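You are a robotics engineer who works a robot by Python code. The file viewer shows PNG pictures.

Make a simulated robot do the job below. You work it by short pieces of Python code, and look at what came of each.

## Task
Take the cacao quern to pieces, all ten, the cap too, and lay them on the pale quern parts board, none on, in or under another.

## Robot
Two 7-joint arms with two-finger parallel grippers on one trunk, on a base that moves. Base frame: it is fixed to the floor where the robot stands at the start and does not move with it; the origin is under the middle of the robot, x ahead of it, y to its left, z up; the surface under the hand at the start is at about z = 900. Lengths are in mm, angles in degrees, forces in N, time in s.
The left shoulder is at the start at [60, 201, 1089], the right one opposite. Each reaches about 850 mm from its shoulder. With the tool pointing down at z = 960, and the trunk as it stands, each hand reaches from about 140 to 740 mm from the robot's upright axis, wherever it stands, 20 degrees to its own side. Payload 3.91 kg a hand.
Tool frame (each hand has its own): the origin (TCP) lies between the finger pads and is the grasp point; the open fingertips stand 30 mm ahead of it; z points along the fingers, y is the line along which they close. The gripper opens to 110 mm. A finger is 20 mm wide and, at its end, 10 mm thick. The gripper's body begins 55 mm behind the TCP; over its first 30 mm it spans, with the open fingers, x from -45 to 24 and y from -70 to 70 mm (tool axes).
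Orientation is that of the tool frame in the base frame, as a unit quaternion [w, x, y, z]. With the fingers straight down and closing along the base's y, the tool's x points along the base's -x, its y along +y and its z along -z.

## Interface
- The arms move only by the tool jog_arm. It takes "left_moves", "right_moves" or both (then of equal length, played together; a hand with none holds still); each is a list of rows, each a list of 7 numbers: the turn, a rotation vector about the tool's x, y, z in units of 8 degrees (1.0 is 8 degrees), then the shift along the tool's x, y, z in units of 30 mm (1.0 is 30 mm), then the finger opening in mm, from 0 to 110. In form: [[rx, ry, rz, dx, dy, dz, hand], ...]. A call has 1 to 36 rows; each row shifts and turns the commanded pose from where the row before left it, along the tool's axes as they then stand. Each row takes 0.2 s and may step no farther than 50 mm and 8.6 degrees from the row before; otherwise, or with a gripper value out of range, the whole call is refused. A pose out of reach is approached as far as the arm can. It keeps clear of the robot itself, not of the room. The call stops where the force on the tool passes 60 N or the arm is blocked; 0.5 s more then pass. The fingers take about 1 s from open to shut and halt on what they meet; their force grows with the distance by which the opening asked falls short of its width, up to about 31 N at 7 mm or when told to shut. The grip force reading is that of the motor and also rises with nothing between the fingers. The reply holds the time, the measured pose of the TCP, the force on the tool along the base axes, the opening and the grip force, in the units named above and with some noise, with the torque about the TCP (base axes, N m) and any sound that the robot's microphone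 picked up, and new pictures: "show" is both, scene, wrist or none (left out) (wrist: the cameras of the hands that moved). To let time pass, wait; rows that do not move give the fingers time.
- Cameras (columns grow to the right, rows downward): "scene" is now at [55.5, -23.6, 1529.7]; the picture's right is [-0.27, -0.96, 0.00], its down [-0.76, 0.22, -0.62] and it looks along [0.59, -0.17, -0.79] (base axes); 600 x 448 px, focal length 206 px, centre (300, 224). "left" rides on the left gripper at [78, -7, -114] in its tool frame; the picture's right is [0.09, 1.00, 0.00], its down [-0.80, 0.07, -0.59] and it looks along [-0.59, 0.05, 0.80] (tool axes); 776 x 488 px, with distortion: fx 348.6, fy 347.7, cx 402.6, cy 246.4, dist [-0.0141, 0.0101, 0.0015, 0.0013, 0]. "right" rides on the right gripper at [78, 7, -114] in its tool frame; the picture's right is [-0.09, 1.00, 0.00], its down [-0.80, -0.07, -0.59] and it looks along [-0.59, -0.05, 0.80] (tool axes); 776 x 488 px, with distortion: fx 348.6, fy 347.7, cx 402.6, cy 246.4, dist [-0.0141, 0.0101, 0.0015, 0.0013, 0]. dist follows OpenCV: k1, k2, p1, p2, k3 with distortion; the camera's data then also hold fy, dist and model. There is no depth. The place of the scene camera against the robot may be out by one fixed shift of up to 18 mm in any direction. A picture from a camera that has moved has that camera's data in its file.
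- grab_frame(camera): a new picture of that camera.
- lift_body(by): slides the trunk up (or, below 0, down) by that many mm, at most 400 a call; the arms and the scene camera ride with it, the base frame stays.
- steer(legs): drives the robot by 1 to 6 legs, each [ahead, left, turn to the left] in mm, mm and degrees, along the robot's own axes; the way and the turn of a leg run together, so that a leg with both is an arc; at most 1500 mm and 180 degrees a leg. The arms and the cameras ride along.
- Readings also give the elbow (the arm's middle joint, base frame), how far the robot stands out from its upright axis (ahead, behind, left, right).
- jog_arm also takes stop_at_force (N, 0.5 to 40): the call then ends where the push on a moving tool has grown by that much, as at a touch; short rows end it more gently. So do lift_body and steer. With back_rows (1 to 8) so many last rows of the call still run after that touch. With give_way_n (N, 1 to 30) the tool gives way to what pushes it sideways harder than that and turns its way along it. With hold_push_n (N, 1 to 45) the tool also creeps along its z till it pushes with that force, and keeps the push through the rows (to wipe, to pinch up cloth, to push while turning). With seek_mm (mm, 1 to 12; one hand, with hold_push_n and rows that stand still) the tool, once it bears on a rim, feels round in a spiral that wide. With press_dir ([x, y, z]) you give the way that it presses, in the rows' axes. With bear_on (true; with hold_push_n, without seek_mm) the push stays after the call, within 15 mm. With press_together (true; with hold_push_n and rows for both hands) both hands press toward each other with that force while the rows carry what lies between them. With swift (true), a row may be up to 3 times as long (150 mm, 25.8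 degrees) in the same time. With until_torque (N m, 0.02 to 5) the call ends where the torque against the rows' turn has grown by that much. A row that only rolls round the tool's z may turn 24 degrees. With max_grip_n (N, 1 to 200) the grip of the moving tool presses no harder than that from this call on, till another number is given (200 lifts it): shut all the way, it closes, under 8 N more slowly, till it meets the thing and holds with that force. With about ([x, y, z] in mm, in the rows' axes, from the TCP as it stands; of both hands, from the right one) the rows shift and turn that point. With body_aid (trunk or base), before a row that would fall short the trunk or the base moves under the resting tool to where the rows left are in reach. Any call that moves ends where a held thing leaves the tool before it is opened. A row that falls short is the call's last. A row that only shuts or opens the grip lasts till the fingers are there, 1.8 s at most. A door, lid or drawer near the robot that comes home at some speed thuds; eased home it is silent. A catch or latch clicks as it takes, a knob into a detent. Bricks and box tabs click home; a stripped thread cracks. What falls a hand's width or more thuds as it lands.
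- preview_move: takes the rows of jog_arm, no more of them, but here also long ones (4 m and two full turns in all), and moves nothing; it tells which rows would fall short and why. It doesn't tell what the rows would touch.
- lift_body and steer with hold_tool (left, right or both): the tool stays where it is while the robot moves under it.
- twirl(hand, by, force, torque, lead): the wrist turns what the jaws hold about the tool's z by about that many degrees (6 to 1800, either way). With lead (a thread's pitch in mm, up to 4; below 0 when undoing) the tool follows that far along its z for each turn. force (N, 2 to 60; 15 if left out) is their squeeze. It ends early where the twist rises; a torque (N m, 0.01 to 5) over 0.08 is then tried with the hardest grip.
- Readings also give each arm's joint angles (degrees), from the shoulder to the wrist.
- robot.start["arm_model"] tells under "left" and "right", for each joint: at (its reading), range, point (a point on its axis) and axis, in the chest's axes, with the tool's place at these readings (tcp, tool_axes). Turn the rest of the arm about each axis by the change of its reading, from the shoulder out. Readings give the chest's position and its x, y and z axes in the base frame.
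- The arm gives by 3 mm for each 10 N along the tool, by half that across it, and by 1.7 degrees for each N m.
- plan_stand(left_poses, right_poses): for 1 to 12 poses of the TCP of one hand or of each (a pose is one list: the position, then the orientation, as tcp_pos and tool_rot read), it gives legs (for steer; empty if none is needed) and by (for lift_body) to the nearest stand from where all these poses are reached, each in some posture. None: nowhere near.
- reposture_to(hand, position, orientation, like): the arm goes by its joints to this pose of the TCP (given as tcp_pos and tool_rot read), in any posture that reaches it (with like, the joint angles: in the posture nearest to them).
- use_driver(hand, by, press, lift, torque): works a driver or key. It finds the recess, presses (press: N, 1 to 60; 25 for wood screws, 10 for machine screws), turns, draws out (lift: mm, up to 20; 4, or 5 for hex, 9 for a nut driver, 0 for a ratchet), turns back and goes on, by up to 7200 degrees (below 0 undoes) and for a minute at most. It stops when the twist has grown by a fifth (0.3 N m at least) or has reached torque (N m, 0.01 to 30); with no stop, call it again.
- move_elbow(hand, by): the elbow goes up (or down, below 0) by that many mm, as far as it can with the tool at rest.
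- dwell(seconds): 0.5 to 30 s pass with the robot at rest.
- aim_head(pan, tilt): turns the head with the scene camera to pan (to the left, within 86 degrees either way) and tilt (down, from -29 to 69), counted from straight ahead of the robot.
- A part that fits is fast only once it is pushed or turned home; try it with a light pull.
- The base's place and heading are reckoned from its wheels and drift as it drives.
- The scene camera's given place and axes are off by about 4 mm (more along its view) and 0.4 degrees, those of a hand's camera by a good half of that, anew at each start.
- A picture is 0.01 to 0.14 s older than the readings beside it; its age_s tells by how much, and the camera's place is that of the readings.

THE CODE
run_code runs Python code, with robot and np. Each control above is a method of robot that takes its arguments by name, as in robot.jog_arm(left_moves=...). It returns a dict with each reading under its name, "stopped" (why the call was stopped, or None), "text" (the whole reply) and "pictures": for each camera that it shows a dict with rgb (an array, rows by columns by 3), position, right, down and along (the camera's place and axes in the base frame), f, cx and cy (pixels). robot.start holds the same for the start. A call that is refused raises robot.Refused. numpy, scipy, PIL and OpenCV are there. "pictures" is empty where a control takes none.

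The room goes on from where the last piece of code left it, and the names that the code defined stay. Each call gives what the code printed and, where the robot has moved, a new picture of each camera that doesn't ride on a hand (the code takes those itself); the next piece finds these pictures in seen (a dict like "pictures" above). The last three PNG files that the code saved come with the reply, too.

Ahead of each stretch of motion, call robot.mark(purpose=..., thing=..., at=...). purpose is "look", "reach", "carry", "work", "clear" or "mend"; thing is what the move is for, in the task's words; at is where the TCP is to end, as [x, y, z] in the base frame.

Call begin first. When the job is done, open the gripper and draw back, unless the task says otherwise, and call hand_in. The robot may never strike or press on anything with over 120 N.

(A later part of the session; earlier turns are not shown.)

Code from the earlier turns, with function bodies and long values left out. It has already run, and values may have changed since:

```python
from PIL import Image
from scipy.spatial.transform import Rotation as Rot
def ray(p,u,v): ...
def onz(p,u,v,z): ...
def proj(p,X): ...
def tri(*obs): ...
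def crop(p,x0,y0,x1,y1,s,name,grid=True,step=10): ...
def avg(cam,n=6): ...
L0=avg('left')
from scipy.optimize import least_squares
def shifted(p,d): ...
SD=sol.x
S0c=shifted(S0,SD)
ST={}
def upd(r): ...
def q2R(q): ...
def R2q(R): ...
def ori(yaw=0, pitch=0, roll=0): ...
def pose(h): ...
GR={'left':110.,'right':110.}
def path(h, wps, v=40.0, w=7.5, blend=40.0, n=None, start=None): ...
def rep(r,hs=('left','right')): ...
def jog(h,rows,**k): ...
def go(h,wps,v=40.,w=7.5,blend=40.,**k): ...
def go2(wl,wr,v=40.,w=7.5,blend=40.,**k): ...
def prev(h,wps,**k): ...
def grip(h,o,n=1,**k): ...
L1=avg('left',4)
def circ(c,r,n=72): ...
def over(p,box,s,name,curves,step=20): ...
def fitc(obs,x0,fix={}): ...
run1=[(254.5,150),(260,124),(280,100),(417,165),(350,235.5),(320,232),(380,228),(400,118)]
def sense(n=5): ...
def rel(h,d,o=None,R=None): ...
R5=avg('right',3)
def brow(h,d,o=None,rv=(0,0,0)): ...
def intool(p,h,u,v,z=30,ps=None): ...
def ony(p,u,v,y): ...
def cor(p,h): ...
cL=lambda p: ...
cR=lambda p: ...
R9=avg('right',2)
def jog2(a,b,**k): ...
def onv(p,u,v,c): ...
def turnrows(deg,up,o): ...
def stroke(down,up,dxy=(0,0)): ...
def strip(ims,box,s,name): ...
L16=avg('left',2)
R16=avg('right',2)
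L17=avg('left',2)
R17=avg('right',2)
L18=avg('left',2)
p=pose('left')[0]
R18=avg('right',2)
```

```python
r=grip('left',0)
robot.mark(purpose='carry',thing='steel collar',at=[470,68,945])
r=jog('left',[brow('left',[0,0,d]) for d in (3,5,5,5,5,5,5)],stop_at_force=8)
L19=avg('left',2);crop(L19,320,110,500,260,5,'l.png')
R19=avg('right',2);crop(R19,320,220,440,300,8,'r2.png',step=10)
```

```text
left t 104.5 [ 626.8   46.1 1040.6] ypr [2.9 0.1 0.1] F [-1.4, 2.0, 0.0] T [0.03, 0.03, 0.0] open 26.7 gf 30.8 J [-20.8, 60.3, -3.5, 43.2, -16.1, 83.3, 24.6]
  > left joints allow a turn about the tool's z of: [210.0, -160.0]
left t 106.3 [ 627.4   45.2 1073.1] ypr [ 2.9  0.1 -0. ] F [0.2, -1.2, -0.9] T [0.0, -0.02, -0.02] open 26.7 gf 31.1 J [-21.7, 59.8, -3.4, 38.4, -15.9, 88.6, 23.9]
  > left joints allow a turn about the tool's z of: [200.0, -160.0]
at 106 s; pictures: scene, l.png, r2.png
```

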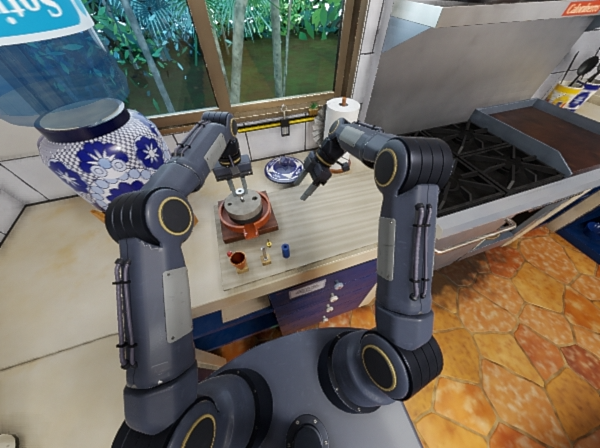

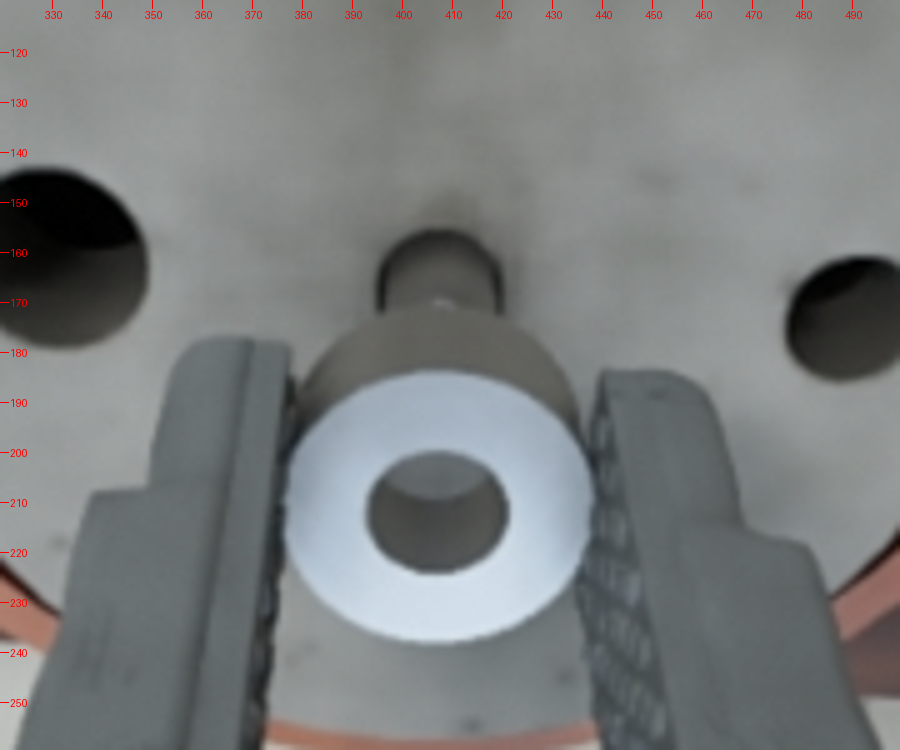

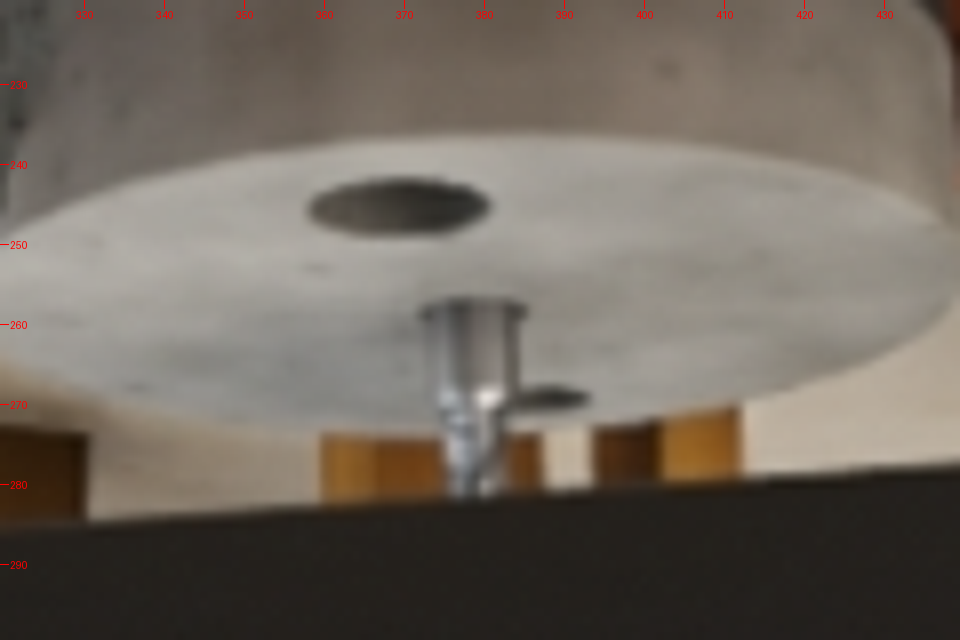

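```python
sp=tri((cL(L0),294.5,196.5),(cR(R5),282,168),(cR(R9),226,55)); sp2=tri((cL(L0),323.5,197.5),(cR(R5),311,171),(cR(R9),275,80)); print(sp,sp2)
xs=min(sp[0][0],sp2[0][0]); 
if xs>491:
    r=go('left',[([590,52,1079],),([468,70,1060],),([468,70,950.5],)],v=38,blend=40)
    r=jog('left',[brow('left',[0,0,-2.5])]*6,stop_at_force=2.5)
    L20=avg('left',2);crop(L20,280,100,560,290,4,'l2.png')
    R20=avg('right',2);crop(R20,470,120,590,240,8,'r2.png',step=10)
```

```text
(array([501.3,  21.4, 966.2]), [0.6, 1.0, 0.9]) (array([499.6,  60.2, 965.6]), [0.8, 1.2, 1.3])
left t 108.7 [466.4  72.  949.6] ypr [ 2.9  0.1 -0. ] F [0.2, -0.5, -0.1] T [0.02, 0.01, -0.05] open 26.7 gf 30.8 J [-24.3, 41.4, -6.3, 97.6, -19.7, 49.5, 36.2]
  > left joints allow a turn about the tool's z of: [240.0, -200.0]
STOPPED: stopped in row 5 (left hand): the force on the tool changed by as much as was asked; the commanded pose now lies on the row's line, as far along as the tool got
left t 110.2 [467.1  71.5 944.4] ypr [ 2.9  0.1 -0. ] F [0.3, 0.6, 0.6] T [-0.03, -0.01, -0.02] open 26.7 gf 30.9 J [-24.2, 42.3, -6.4, 97.6, -19.8, 48.5, 36.3]
  > left joints allow a turn about the tool's z of: [240.0, -200.0]
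  > stopped in row 5 (left hand): the force on the tool changed by as much as was asked; the commanded pose now lies on the row's line, as far along as the tool got
at 110 s; pictures: scene, l2.png, r2.png
```

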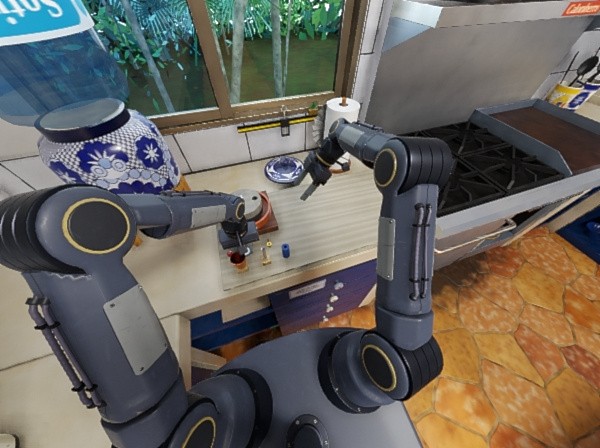

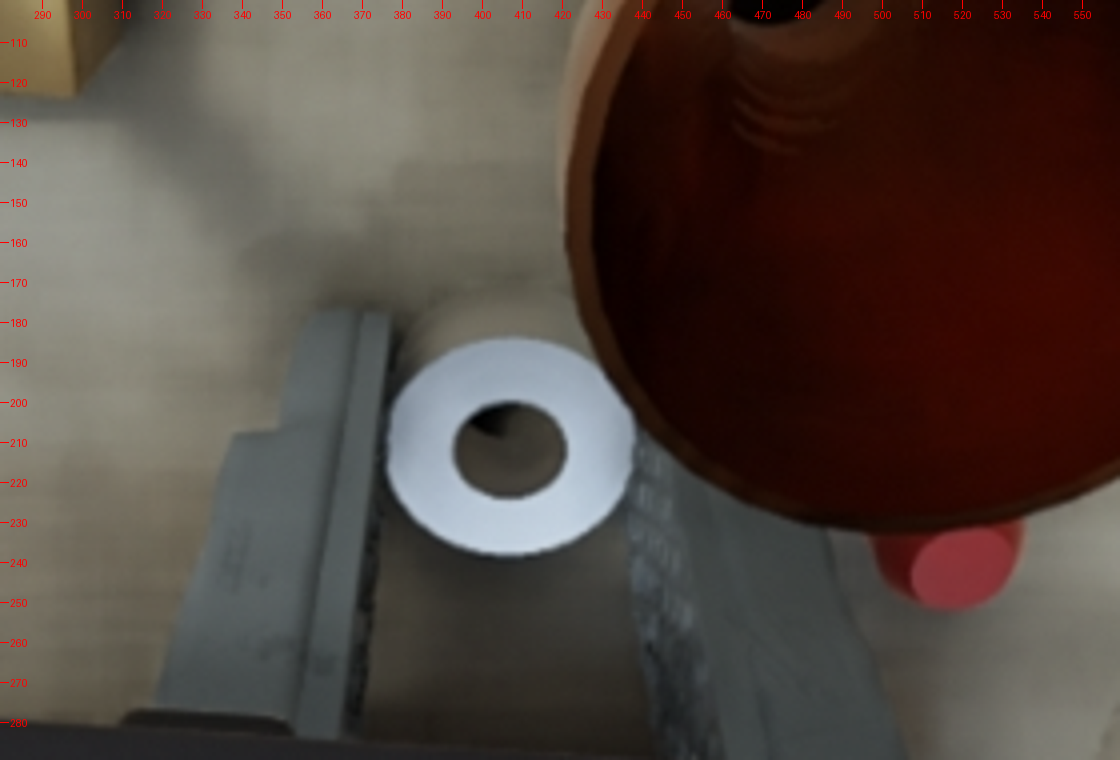

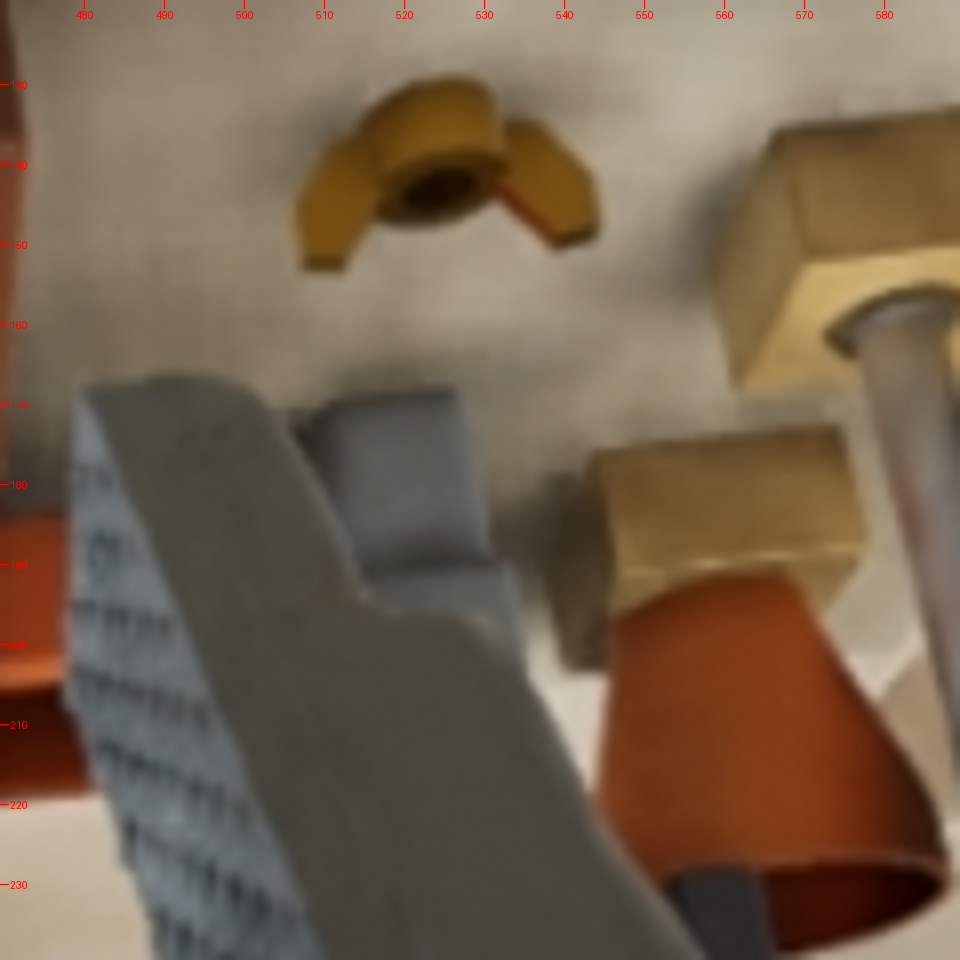

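```python
C=np.array([626.5,46.7])
a=cR(R19)
print('runner top',fitc([(cL(L1),run1),(a,[(316.5,254),(381,236.4),(439.5,254),(380,273),(345,240.5),(420,240.5)])],[626,46,1007,65]))
def zr_(p,uvs,r0,z0):
    s=least_squares(lambda x:[np.linalg.norm(onz(p,u,v,x[0])[:2]-C)-x[1] for u,v in uvs],[z0,r0]); return s.x,np.abs(s.fun).max()
print('rim outer',fitc([(cL(L1),[(231,128),(450.5,150),(351,241.3),(305,30.5),(369,32),(262,55),(420,66)]),(a,[(378,185.8),(325,193),(440,194),(465,213)])],[626,46,974,94]))
print('rim inner',fitc([(cL(L1),[(239.7,128),(442,150),(311,42),(358,44),(268,64)]),(a,[(378,190.5),(325,198.5),(436,198.5),(457,214)])],[626,46,974,86]))
for v in (236.4,207.3,185.8,162,155.7): print(v,ony(a,380,v,46.7-64),ony(a,378,v,46.7-93))
print('base top',ony(a,360,152,-53),ony(a,360,126,-53))
# dispenser
print('tap',tri((cL(L1),765,180),(cR(R5),345,268),(S0c,143,210)))
print('leg top',tri((cL(L1),635,265),(cR(R9),261,243)))
cs=[circ([735,385,1050],140),circ([735,385,1150],150),circ([735,385,1250],120)]
S20=shifted(avg('scene',3),SD)
over(S0c,(0,0,300,280),4,'s.png',cs)
over(cL(L1),(400,60,776,400),3,'l.png',cs)
over(cR(R9),(100,60,560,340),3,'r.png',cs)
```

```text
runner top (array([ 626.47,   46.92, 1005.54,   63.74]), np.float64(2.88))
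rim outer (array([626.26,  46.93, 973.02,  94.29]), np.float64(2.05))
rim inner (array([625.44,  46.44, 973.07,  85.77]), np.float64(1.6))
236.4 [ 613.53  -17.3  1006.22] [ 611.37  -46.3  1017.13]
207.3 [612.73 -17.3  978.71] [610.7  -46.3  992.46]
185.8 [612.12 -17.3  957.28] [610.19 -46.3  973.25]
162 [611.41 -17.3  932.37] [609.6  -46.3  950.92]
155.7 [611.22 -17.3  925.56] [609.43 -46.3  944.81]
base top [623.39 -53.   944.23] [623.16 -53.   918.39]
tap (array([ 581.3,  315.3, 1082.9]), [8.6, 7.6, 9.1])
leg top (array([ 653.1,  259.5, 1078.9]), [6.6, 6.6])
at 110 s; pictures: s.png, l.png, r.png
```

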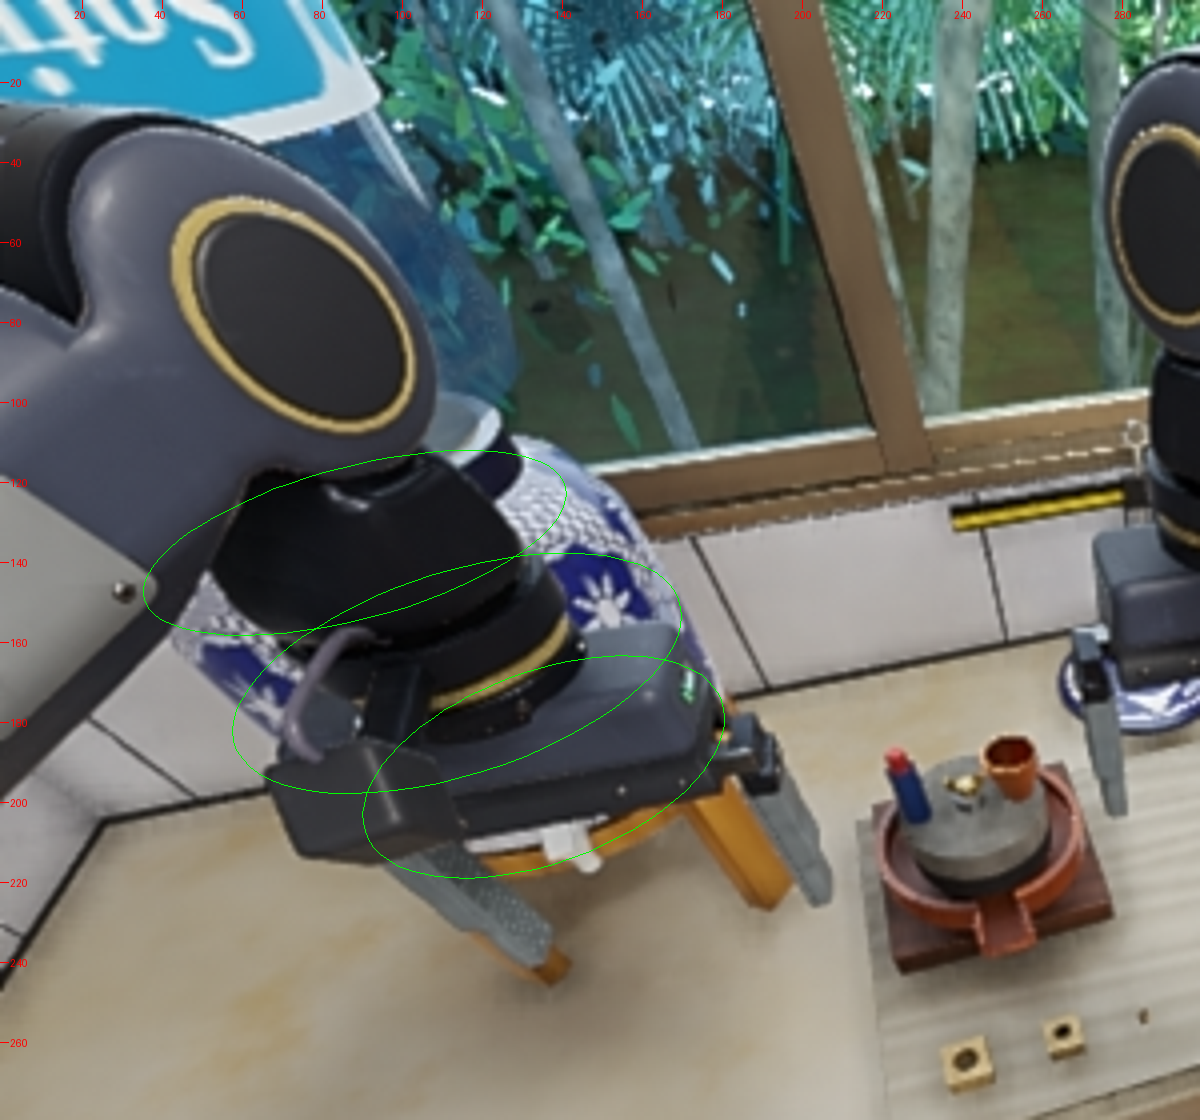

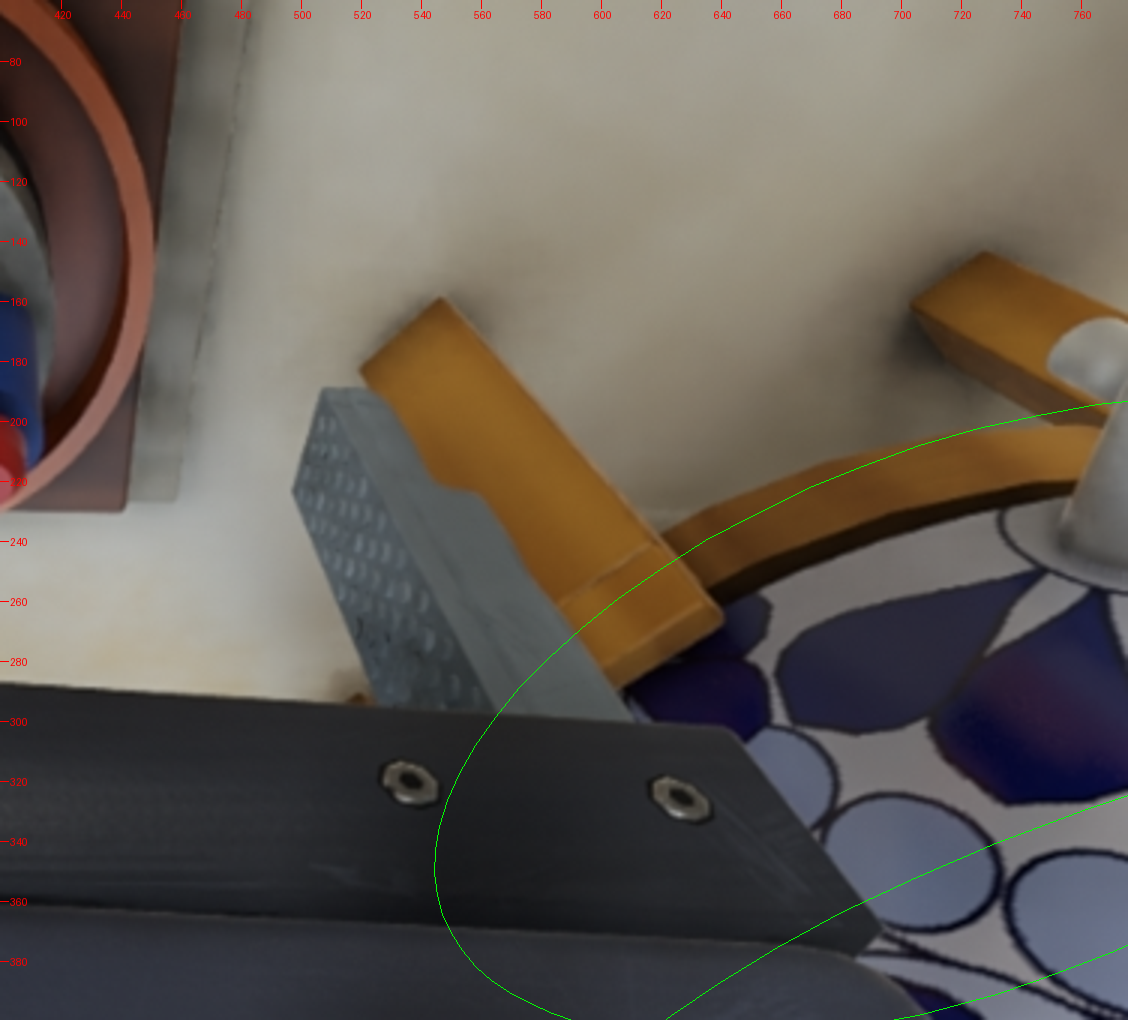

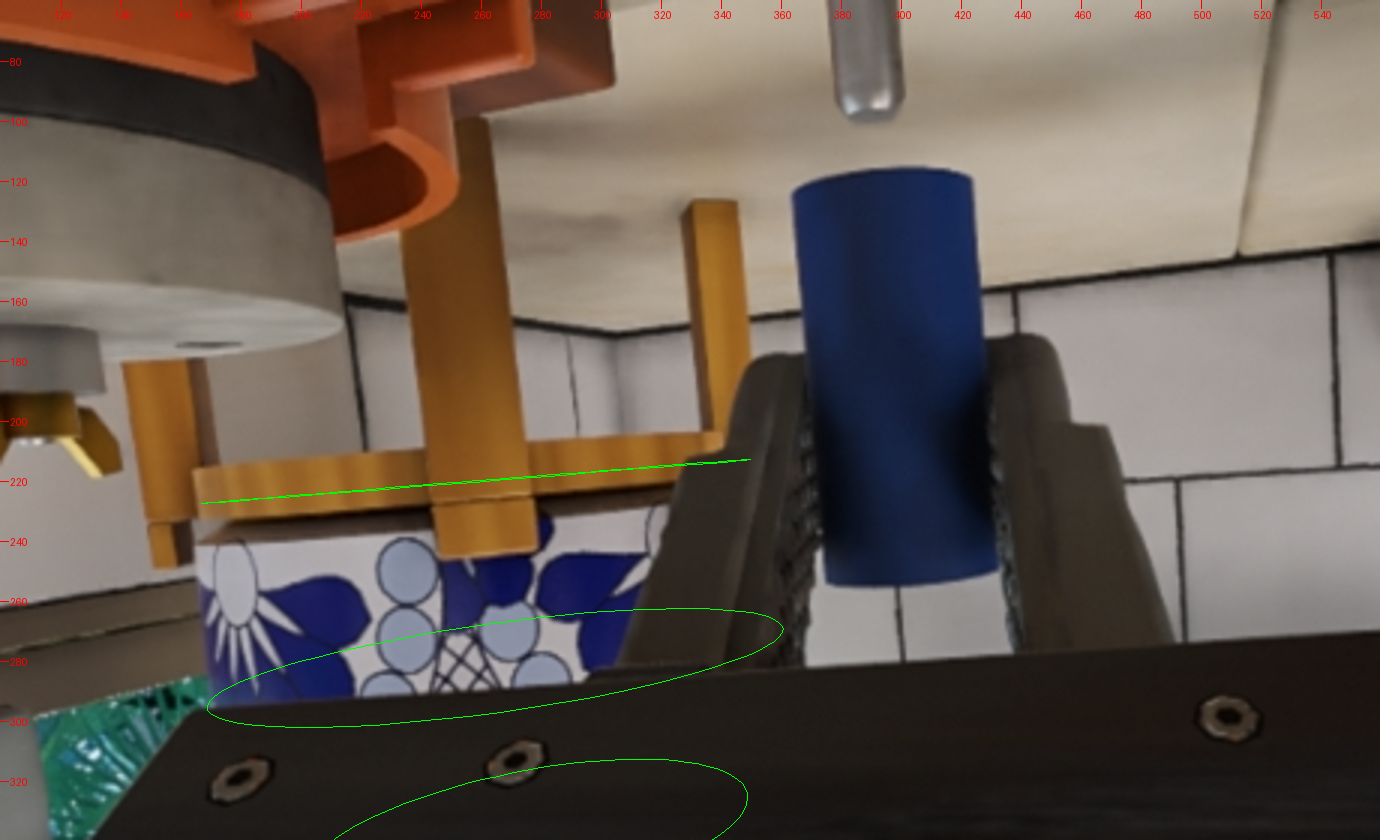

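```python
def vgrip(c,ztip,rot,lean=7,op=60,clr=0,R=64):
    out={}
    for h,sg in(('left',1),('right',-1)):
        u=sg*np.array([-np.sin(np.radians(rot)),np.cos(np.radians(rot)),0])
        Rh=ori(rot-90*sg,lean)
        K=np.r_[c,ztip]+u*(np.sqrt(R*R-op*op/4)+clr)
        out[h]=(K-Rh.apply([-10,0,30]),Rh,op)
    return out
def bgrip(c,ztip,rot,pitch=20,op=40,clr=0,R=64,lean=1.3):
    out={}
    for h,sg in(('left',1),('right',-1)):
        u=sg*np.array([-np.sin(np.radians(rot)),np.cos(np.radians(rot)),0])
        Rh=ori(rot,pitch,-sg*lean)
        K=np.r_[c,ztip]+u*(R+clr)
        out[h]=(K-Rh.apply([0,-sg*(op/2+10),30]),Rh,op)
    return out
def up(w,dz): return (w[0]+[0,0,dz],)+tuple(w[1:])
def prev2(wl,wr,v=120,w=25):
    n=max(len(path('left',wl,v,w)),len(path('right',wr,v,w)))
    print(n,robot.preview_move(left_moves=path('left',wl,v,w,n=n),right_moves=path('right',wr,v,w,n=n))['text'])
def exact(h,wps):
    p,R=pose(h);rows=[]
    for w in wps:
        rows.append([*map(float,np.degrees((R.inv()*w[1]).as_rotvec())/8),*map(float,R.inv().apply(w[0]-p)/30),float(w[2])]);p,R=w[0],w[1]
    return rows
def prevseq(seq):
    print(robot.preview_move(left_moves=exact('left',[s['left'] for s in seq]),right_moves=exact('right',[s['right'] for s in seq]))['text'])
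D1=np.array([462,-190.]);D2=np.array([618,-202.])
print(bgrip(C,965,0)['left'][1].apply([0,0,1]))
seq=[vgrip(C,1040,13,clr=6),vgrip(C,990,13,clr=6),vgrip(C,990,13,clr=-5),vgrip(C,1056,13,clr=-5),vgrip(D1,1040,13,clr=-5),vgrip(D1,923,13,clr=-5),vgrip(D1,1040,13,clr=6)]
prevseq(seq)
for pt in (15,25):
  for rot in (3,10):
    s2=[bgrip(C,1050,rot,pt,clr=6),bgrip(C,965,rot,pt,clr=-5),bgrip(C,1060,rot,pt,clr=-5),bgrip(D2,1050,rot,pt,clr=-5),bgrip(D2,926,rot,pt,clr=-5)]
    print(pt,rot);prevseq(seq+s2)
```

```text
[ 0.34 -0.02 -0.94]
every row is in reach
15 3
every row is in reach
15 10
every row is in reach
25 3
every row is in reach
25 10
every row is in reach
at 110 s; pictures: scene
```

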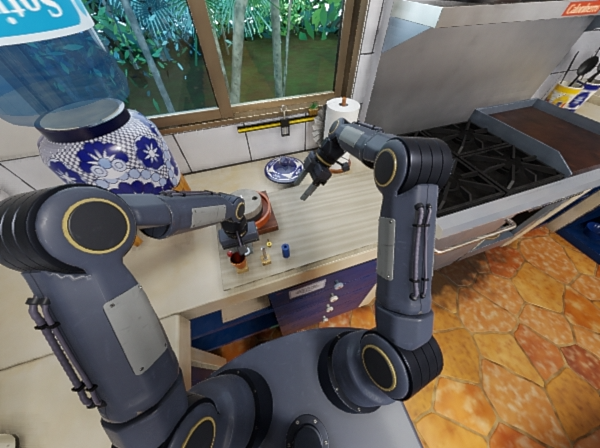

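```python
robot.mark(purpose='clear',thing='steel collar',at=[467,71,1050])
r=grip('left',40)
A=vgrip(C,1035,13,clr=6);B=vgrip(C,990,13,clr=5)
robot.mark(purpose='reach',thing='runner stone',at=B['right'][0].tolist())
r=go2([([468,72,1065],None,44),A['left'],B['left']],[A['right'],B['right']],v=36,blend=40)
L21=avg('left',2);R21=avg('right',2)
cs=[circ([*C,1006.5],64),circ([*C,978.7],64)]
over(cL(L21),(230,100,590,300),3.5,'l.png',cs);over(cR(R21),(230,100,590,300),3.5,'r.png',cs)
print(B['left'][0],B['right'][0])
```

```text
left t 110.9 [467.1  71.3 944.7] ypr [ 2.9  0.1 -0. ] F [0.0, 0.0, -0.4] T [0.03, 0.01, 0.0] open 39.9 gf 0.0 J [-24.2, 42.3, -6.4, 97.5, -19.7, 48.7, 36.3]
  > left joints allow a turn about the tool's z of: [240.0, -200.0]
left t 115.4 [ 609.8  120.3 1018.6] ypr [-77.    7.   -0.1] F [-0.6, -0.2, 0.3] T [-0.03, -0.02, 0.02] open 59.8 gf 0.1 J [-4.4, 50.3, 12.2, 61.1, -23.8, 72.0, -56.7]
right t 115.4 [ 645.2  -26.  1018.7] ypr [102.8   7.1  -0.1] F [-0.5, 0.4, 0.4] T [0.0, 0.01, 0.0] open 59.8 gf 0.0 J [-24.4, 67.6, -23.6, 34.9, 9.4, 84.1, -90.0]
  > left joints allow a turn about the tool's z of: [130.0, -260.0]
  > right joints allow a turn about the tool's z of: [270.0, -90.0]
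[ 609.6   119.89 1018.56] [ 643.4   -26.49 1018.56]
at 115 s; pictures: scene, l.png, r.png
```

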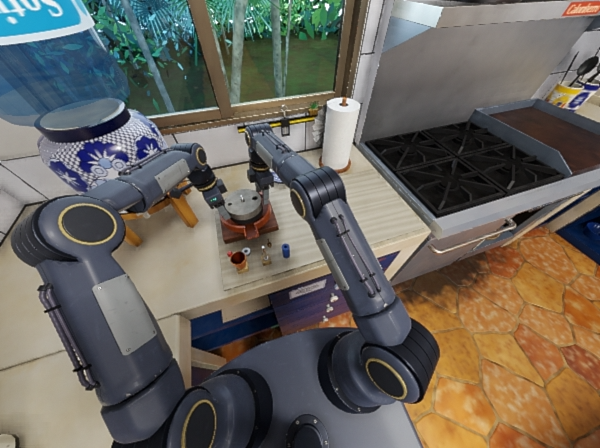

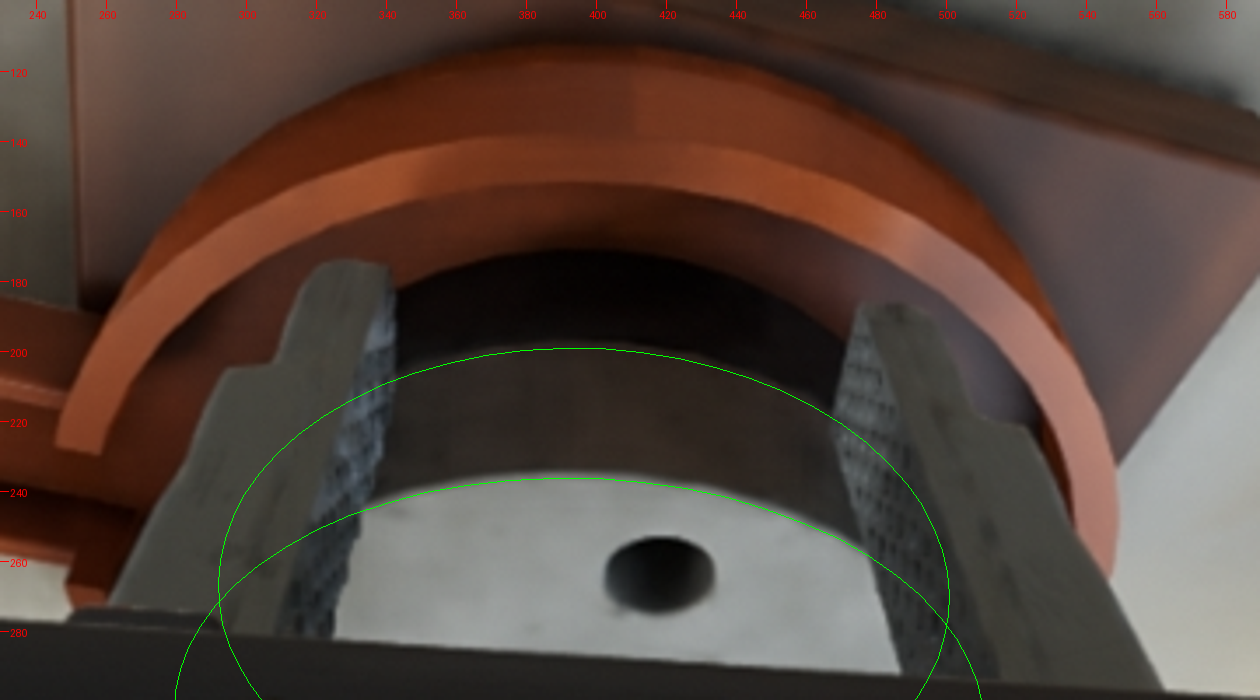

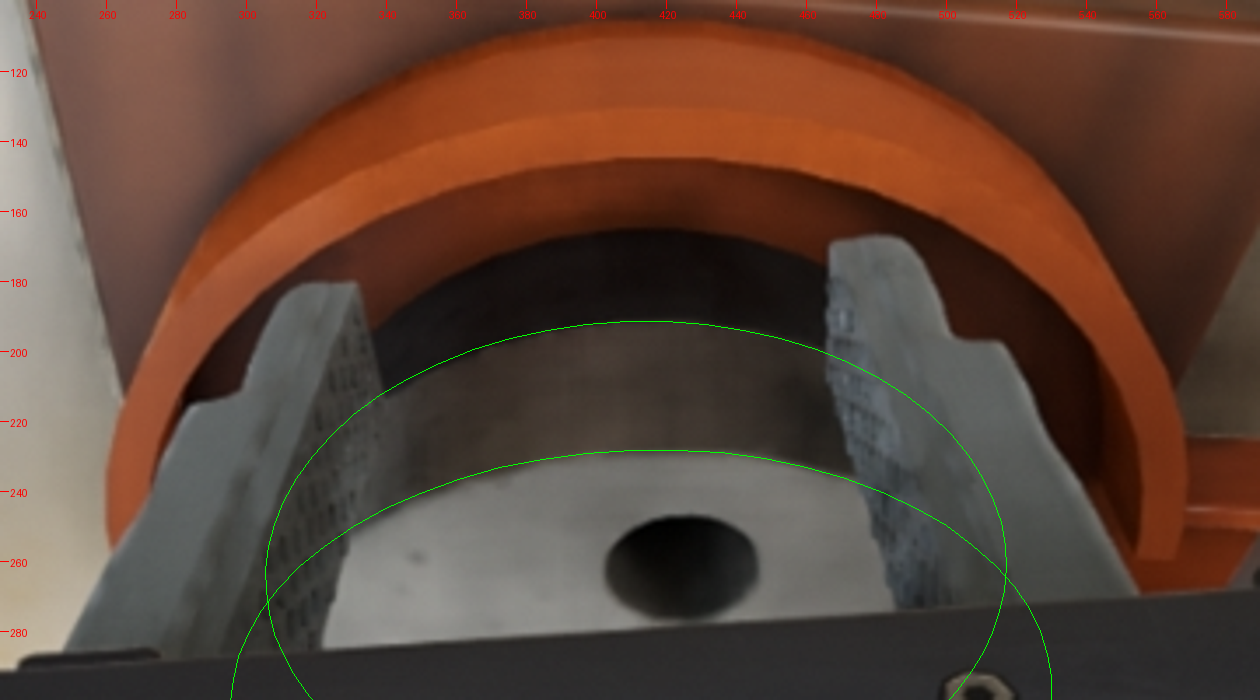

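```python
def mid_about():
    pl=pose('left')[0];pr,Rr_=pose('right'); return [float(x) for x in Rr_.inv().apply((pl-pr)/2)]
u=np.array([-np.sin(np.radians(13)),np.cos(np.radians(13)),0])
a=[brow('left',-u*3)]+[brow('left',[0,0,0])]*6
b=[brow('right',u*3+[-1.2,-.3,0])]+[brow('right',[0,0,0])]*6
r=jog2(a,b,hold_push_n=28,press_together=True,about=mid_about())
print(r.get('left_mean force'),r.get('right_mean force'))
L22=avg('left',2);R22=avg('right',2)
over(cL(L22),(230,100,590,300),3,'l.png',cs);over(cR(R22),(230,100,590,300),3,'r.png',cs)
```

```text
left t 116.9 [ 611.   114.4 1019.5] ypr [-77.1   4.8  -0.3] F [-8.9, 26.5, 3.0] T [0.73, 0.25, -0.37] open 60.7 gf 2.9 J [-6.3, 51.9, 11.4, 58.7, -25.1, 74.5, -56.0]
right t 116.9 [ 642.1  -21.3 1018.6] ypr [102.6   4.7  -0. ] F [6.7, -27.4, 1.1] T [-0.73, -0.17, 0.2] open 60.4 gf 2.7 J [-25.9, 67.9, -24.4, 35.3, 7.9, 83.9, -88.5]
  > left joints allow a turn about the tool's z of: [130.0, -250.0]
  > right joints allow a turn about the tool's z of: [270.0, -90.0]
[-7.88, 22.33, 2.58] [5.17, -22.18, 0.38]
at 117 s; pictures: scene, l.png, r.png
```

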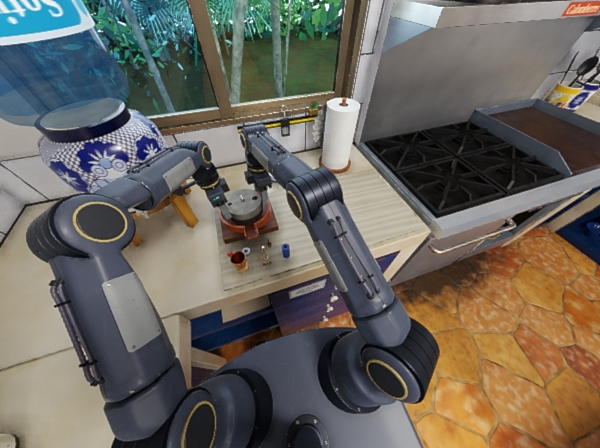

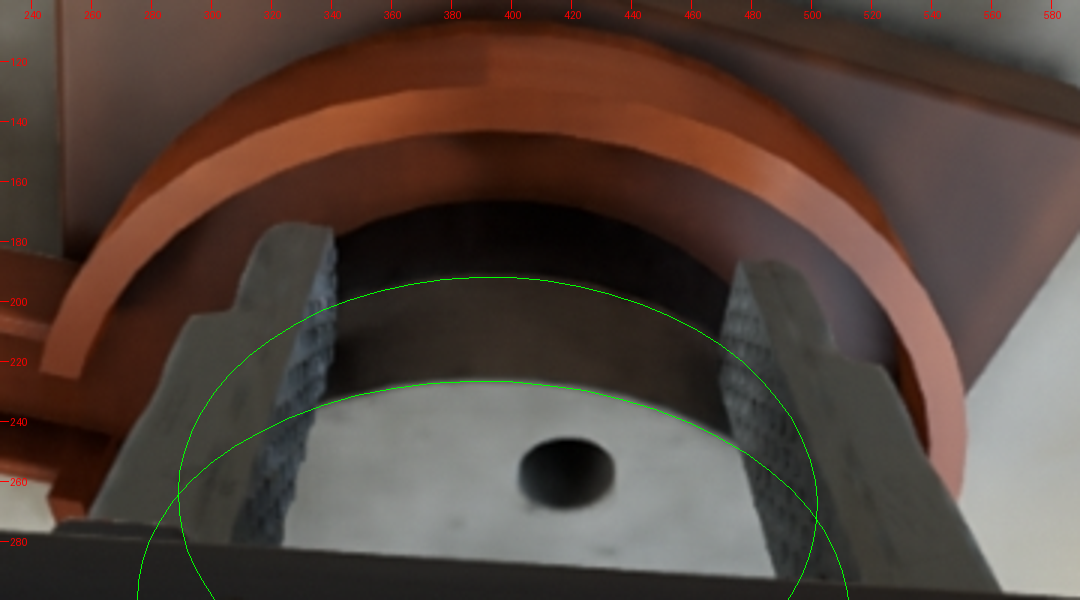

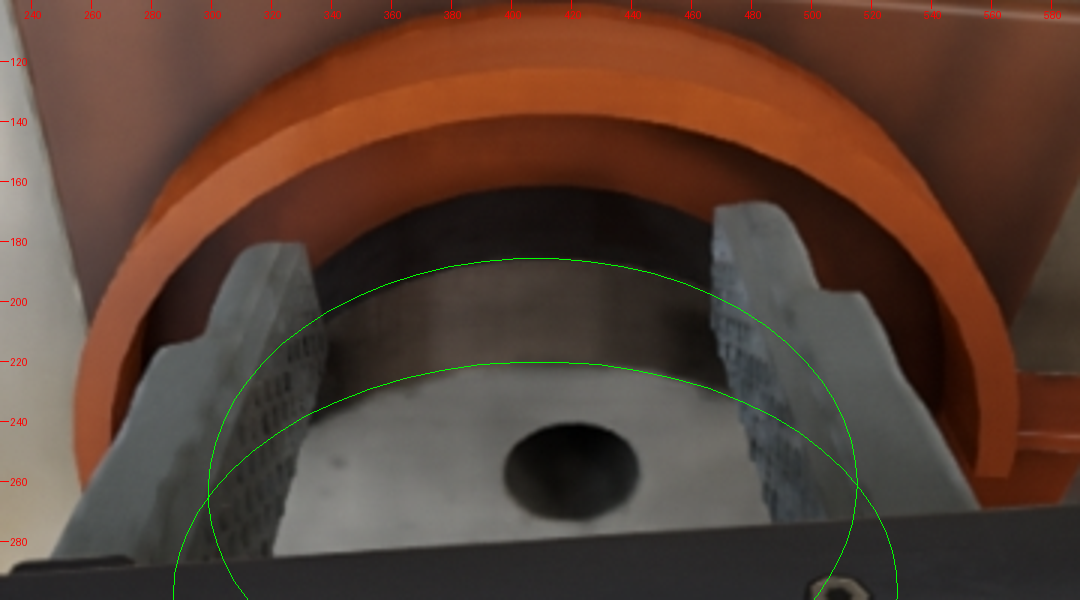

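```python
RC={h:B[h][1] for h in B}
def crow(h,d): return [0.,0.,0.,*map(float,RC[h].inv().apply(d)/30),float(GR[h])]
def carry(ds,f=28,**k):
    r=jog2([crow('left',d) for d in ds],[crow('right',d) for d in ds],hold_push_n=f,press_together=True,about=mid_about(),**k)
    print('sum F',np.array(ST['left_ft_force'])+ST['right_ft_force'],'mid',(pose('left')[0]+pose('right')[0])/2); return r
robot.mark(purpose='carry',thing='runner stone',at=vgrip(D1,923,13)['right'][0].tolist())
r=carry([[0,0,d] for d in (2,4,5,5,4)])
L22=avg('left',2);R22=avg('right',2)
cs2=[c+[0,0,19] for c in cs]
over(cL(L22),(230,60,590,300),3,'l.png',cs2);over(cR(R22),(230,60,590,300),3,'r.png',cs2)
```

```text
left t 118.3 [ 613.2  113.6 1035.5] ypr [-77.1   4.3  -0.4] F [-8.1, 26.8, -5.5] T [0.84, 0.29, -0.35] open 61.1 gf 3.8 J [-7.1, 51.2, 11.4, 57.2, -25.0, 76.9, -55.9]
right t 118.3 [ 642.3  -21.9 1036.1] ypr [102.7   4.4   0.2] F [5.9, -27.3, -4.5] T [-0.81, -0.2, 0.28] open 61.0 gf 3.8 J [-26.0, 67.5, -24.3, 32.7, 7.5, 86.9, -88.1]
  > left joints allow a turn about the tool's z of: [130.0, -250.0]
  > right joints allow a turn about the tool's z of: [270.0, -90.0]
sum F [ -2.2  -0.5 -10. ] mid [ 627.75   45.85 1035.8 ]
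at 118 s; pictures: scene, l.png, r.png
```

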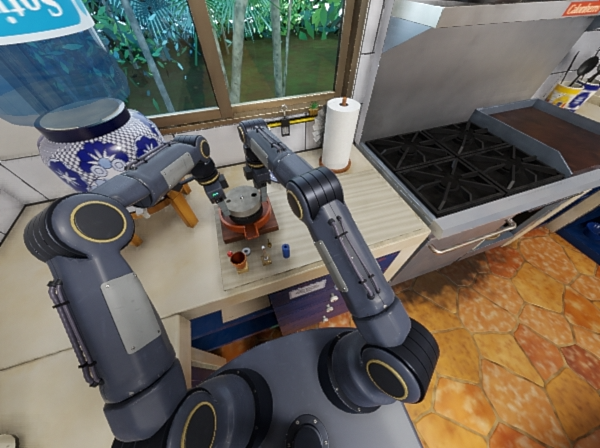

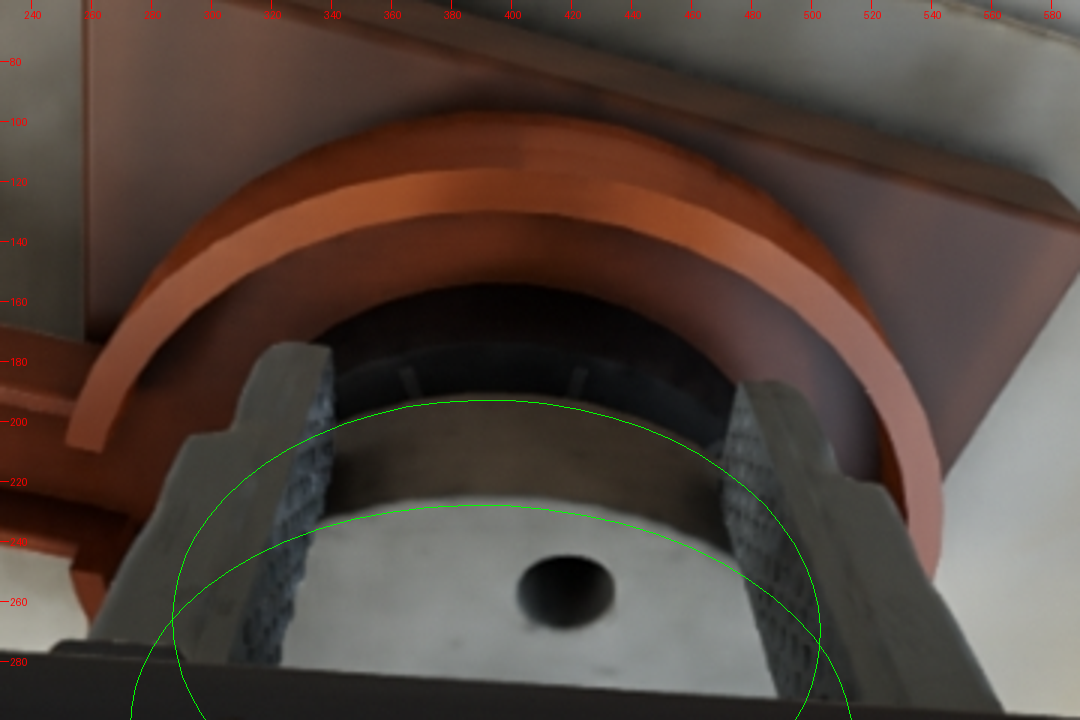

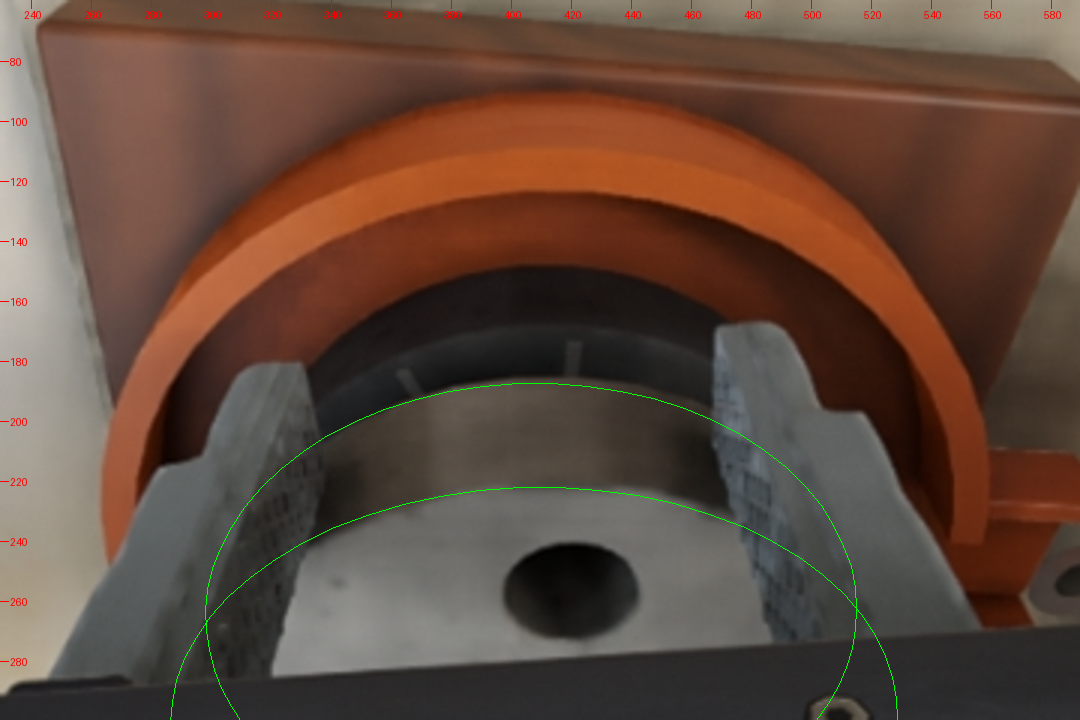

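```python
def steps(wps,v=25,blend=30):
    m=(pose('left')[0]+pose('right')[0])/2
    rows=path('left',[(w,) for w in wps],v=v,blend=blend,start=(m,Rot.identity()))
    return [np.array(r[3:6])*30 for r in rows]
r=carry([[-.1,0,d] for d in (4,7,8,8,8,8,6)])
m=(pose('left')[0]+pose('right')[0])/2; F=np.array(ST['left_ft_force'])+ST['right_ft_force']
if not r['stopped'] and m[2]>1080 and -13<F[2]<-6:
    r=carry(steps([[*(D1+[20,28]),m[2]],[*D1,1040],[*D1,959]],v=26))
L23=avg('left',2);R23=avg('right',2)
Image.fromarray(L23['rgb']).save('l.png');Image.fromarray(R23['rgb']).save('r.png')
S=avg('scene',4);crop(S,200,170,340,290,8,'s.png')
```

```text
left t 120.1 [ 612.2  113.7 1084.3] ypr [-77.2   4.5  -0.3] F [-8.7, 27.1, -4.5] T [0.87, 0.19, -0.45] open 61.2 gf 4.8 J [-9.0, 49.4, 11.8, 51.7, -24.4, 84.0, -56.7]
right t 120.1 [ 641.6  -21.3 1084.1] ypr [102.4   4.6  -0. ] F [9.2, -27.2, -3.9] T [-0.86, -0.18, 0.19] open 61.2 gf 3.8 J [-25.6, 67.5, -23.8, 23.4, 7.1, 95.9, -86.8]
  > left joints allow a turn about the tool's z of: [120.0, -250.0]
  > right joints allow a turn about the tool's z of: [260.0, -90.0]
sum F [ 0.5 -0.1 -8.4] mid [ 626.9   46.2 1084.2]
left t 124.0 [ 451.8 -154.8  972.3] ypr [-76.5   7.3   1.3] F [-11.3, 22.8, 24.0] T [-0.09, -0.79, 0.25] open 58.9 gf 0.1 J [-35.1, 58.1, 11.3, 75.9, -25.9, 56.1, -18.8]
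right t 124.0 [ 465.9 -222.5  964.3] ypr [102.8   8.5  -0.3] F [3.1, -14.8, 4.7] T [1.23, 0.23, 0.04] open 59.8 gf 0.1 J [-14.4, 32.8, -23.8, 98.9, 1.1, 50.9, -109.1]
  > left joints allow a turn about the tool's z of: [150.0, -140.0]
  > right joints allow a turn about the tool's z of: [140.0, -110.0]
sum F [-8.2  8.  28.7] mid [ 458.85 -188.65  968.3 ]
at 124 s; pictures: scene, l.png, r.png, s.png
```

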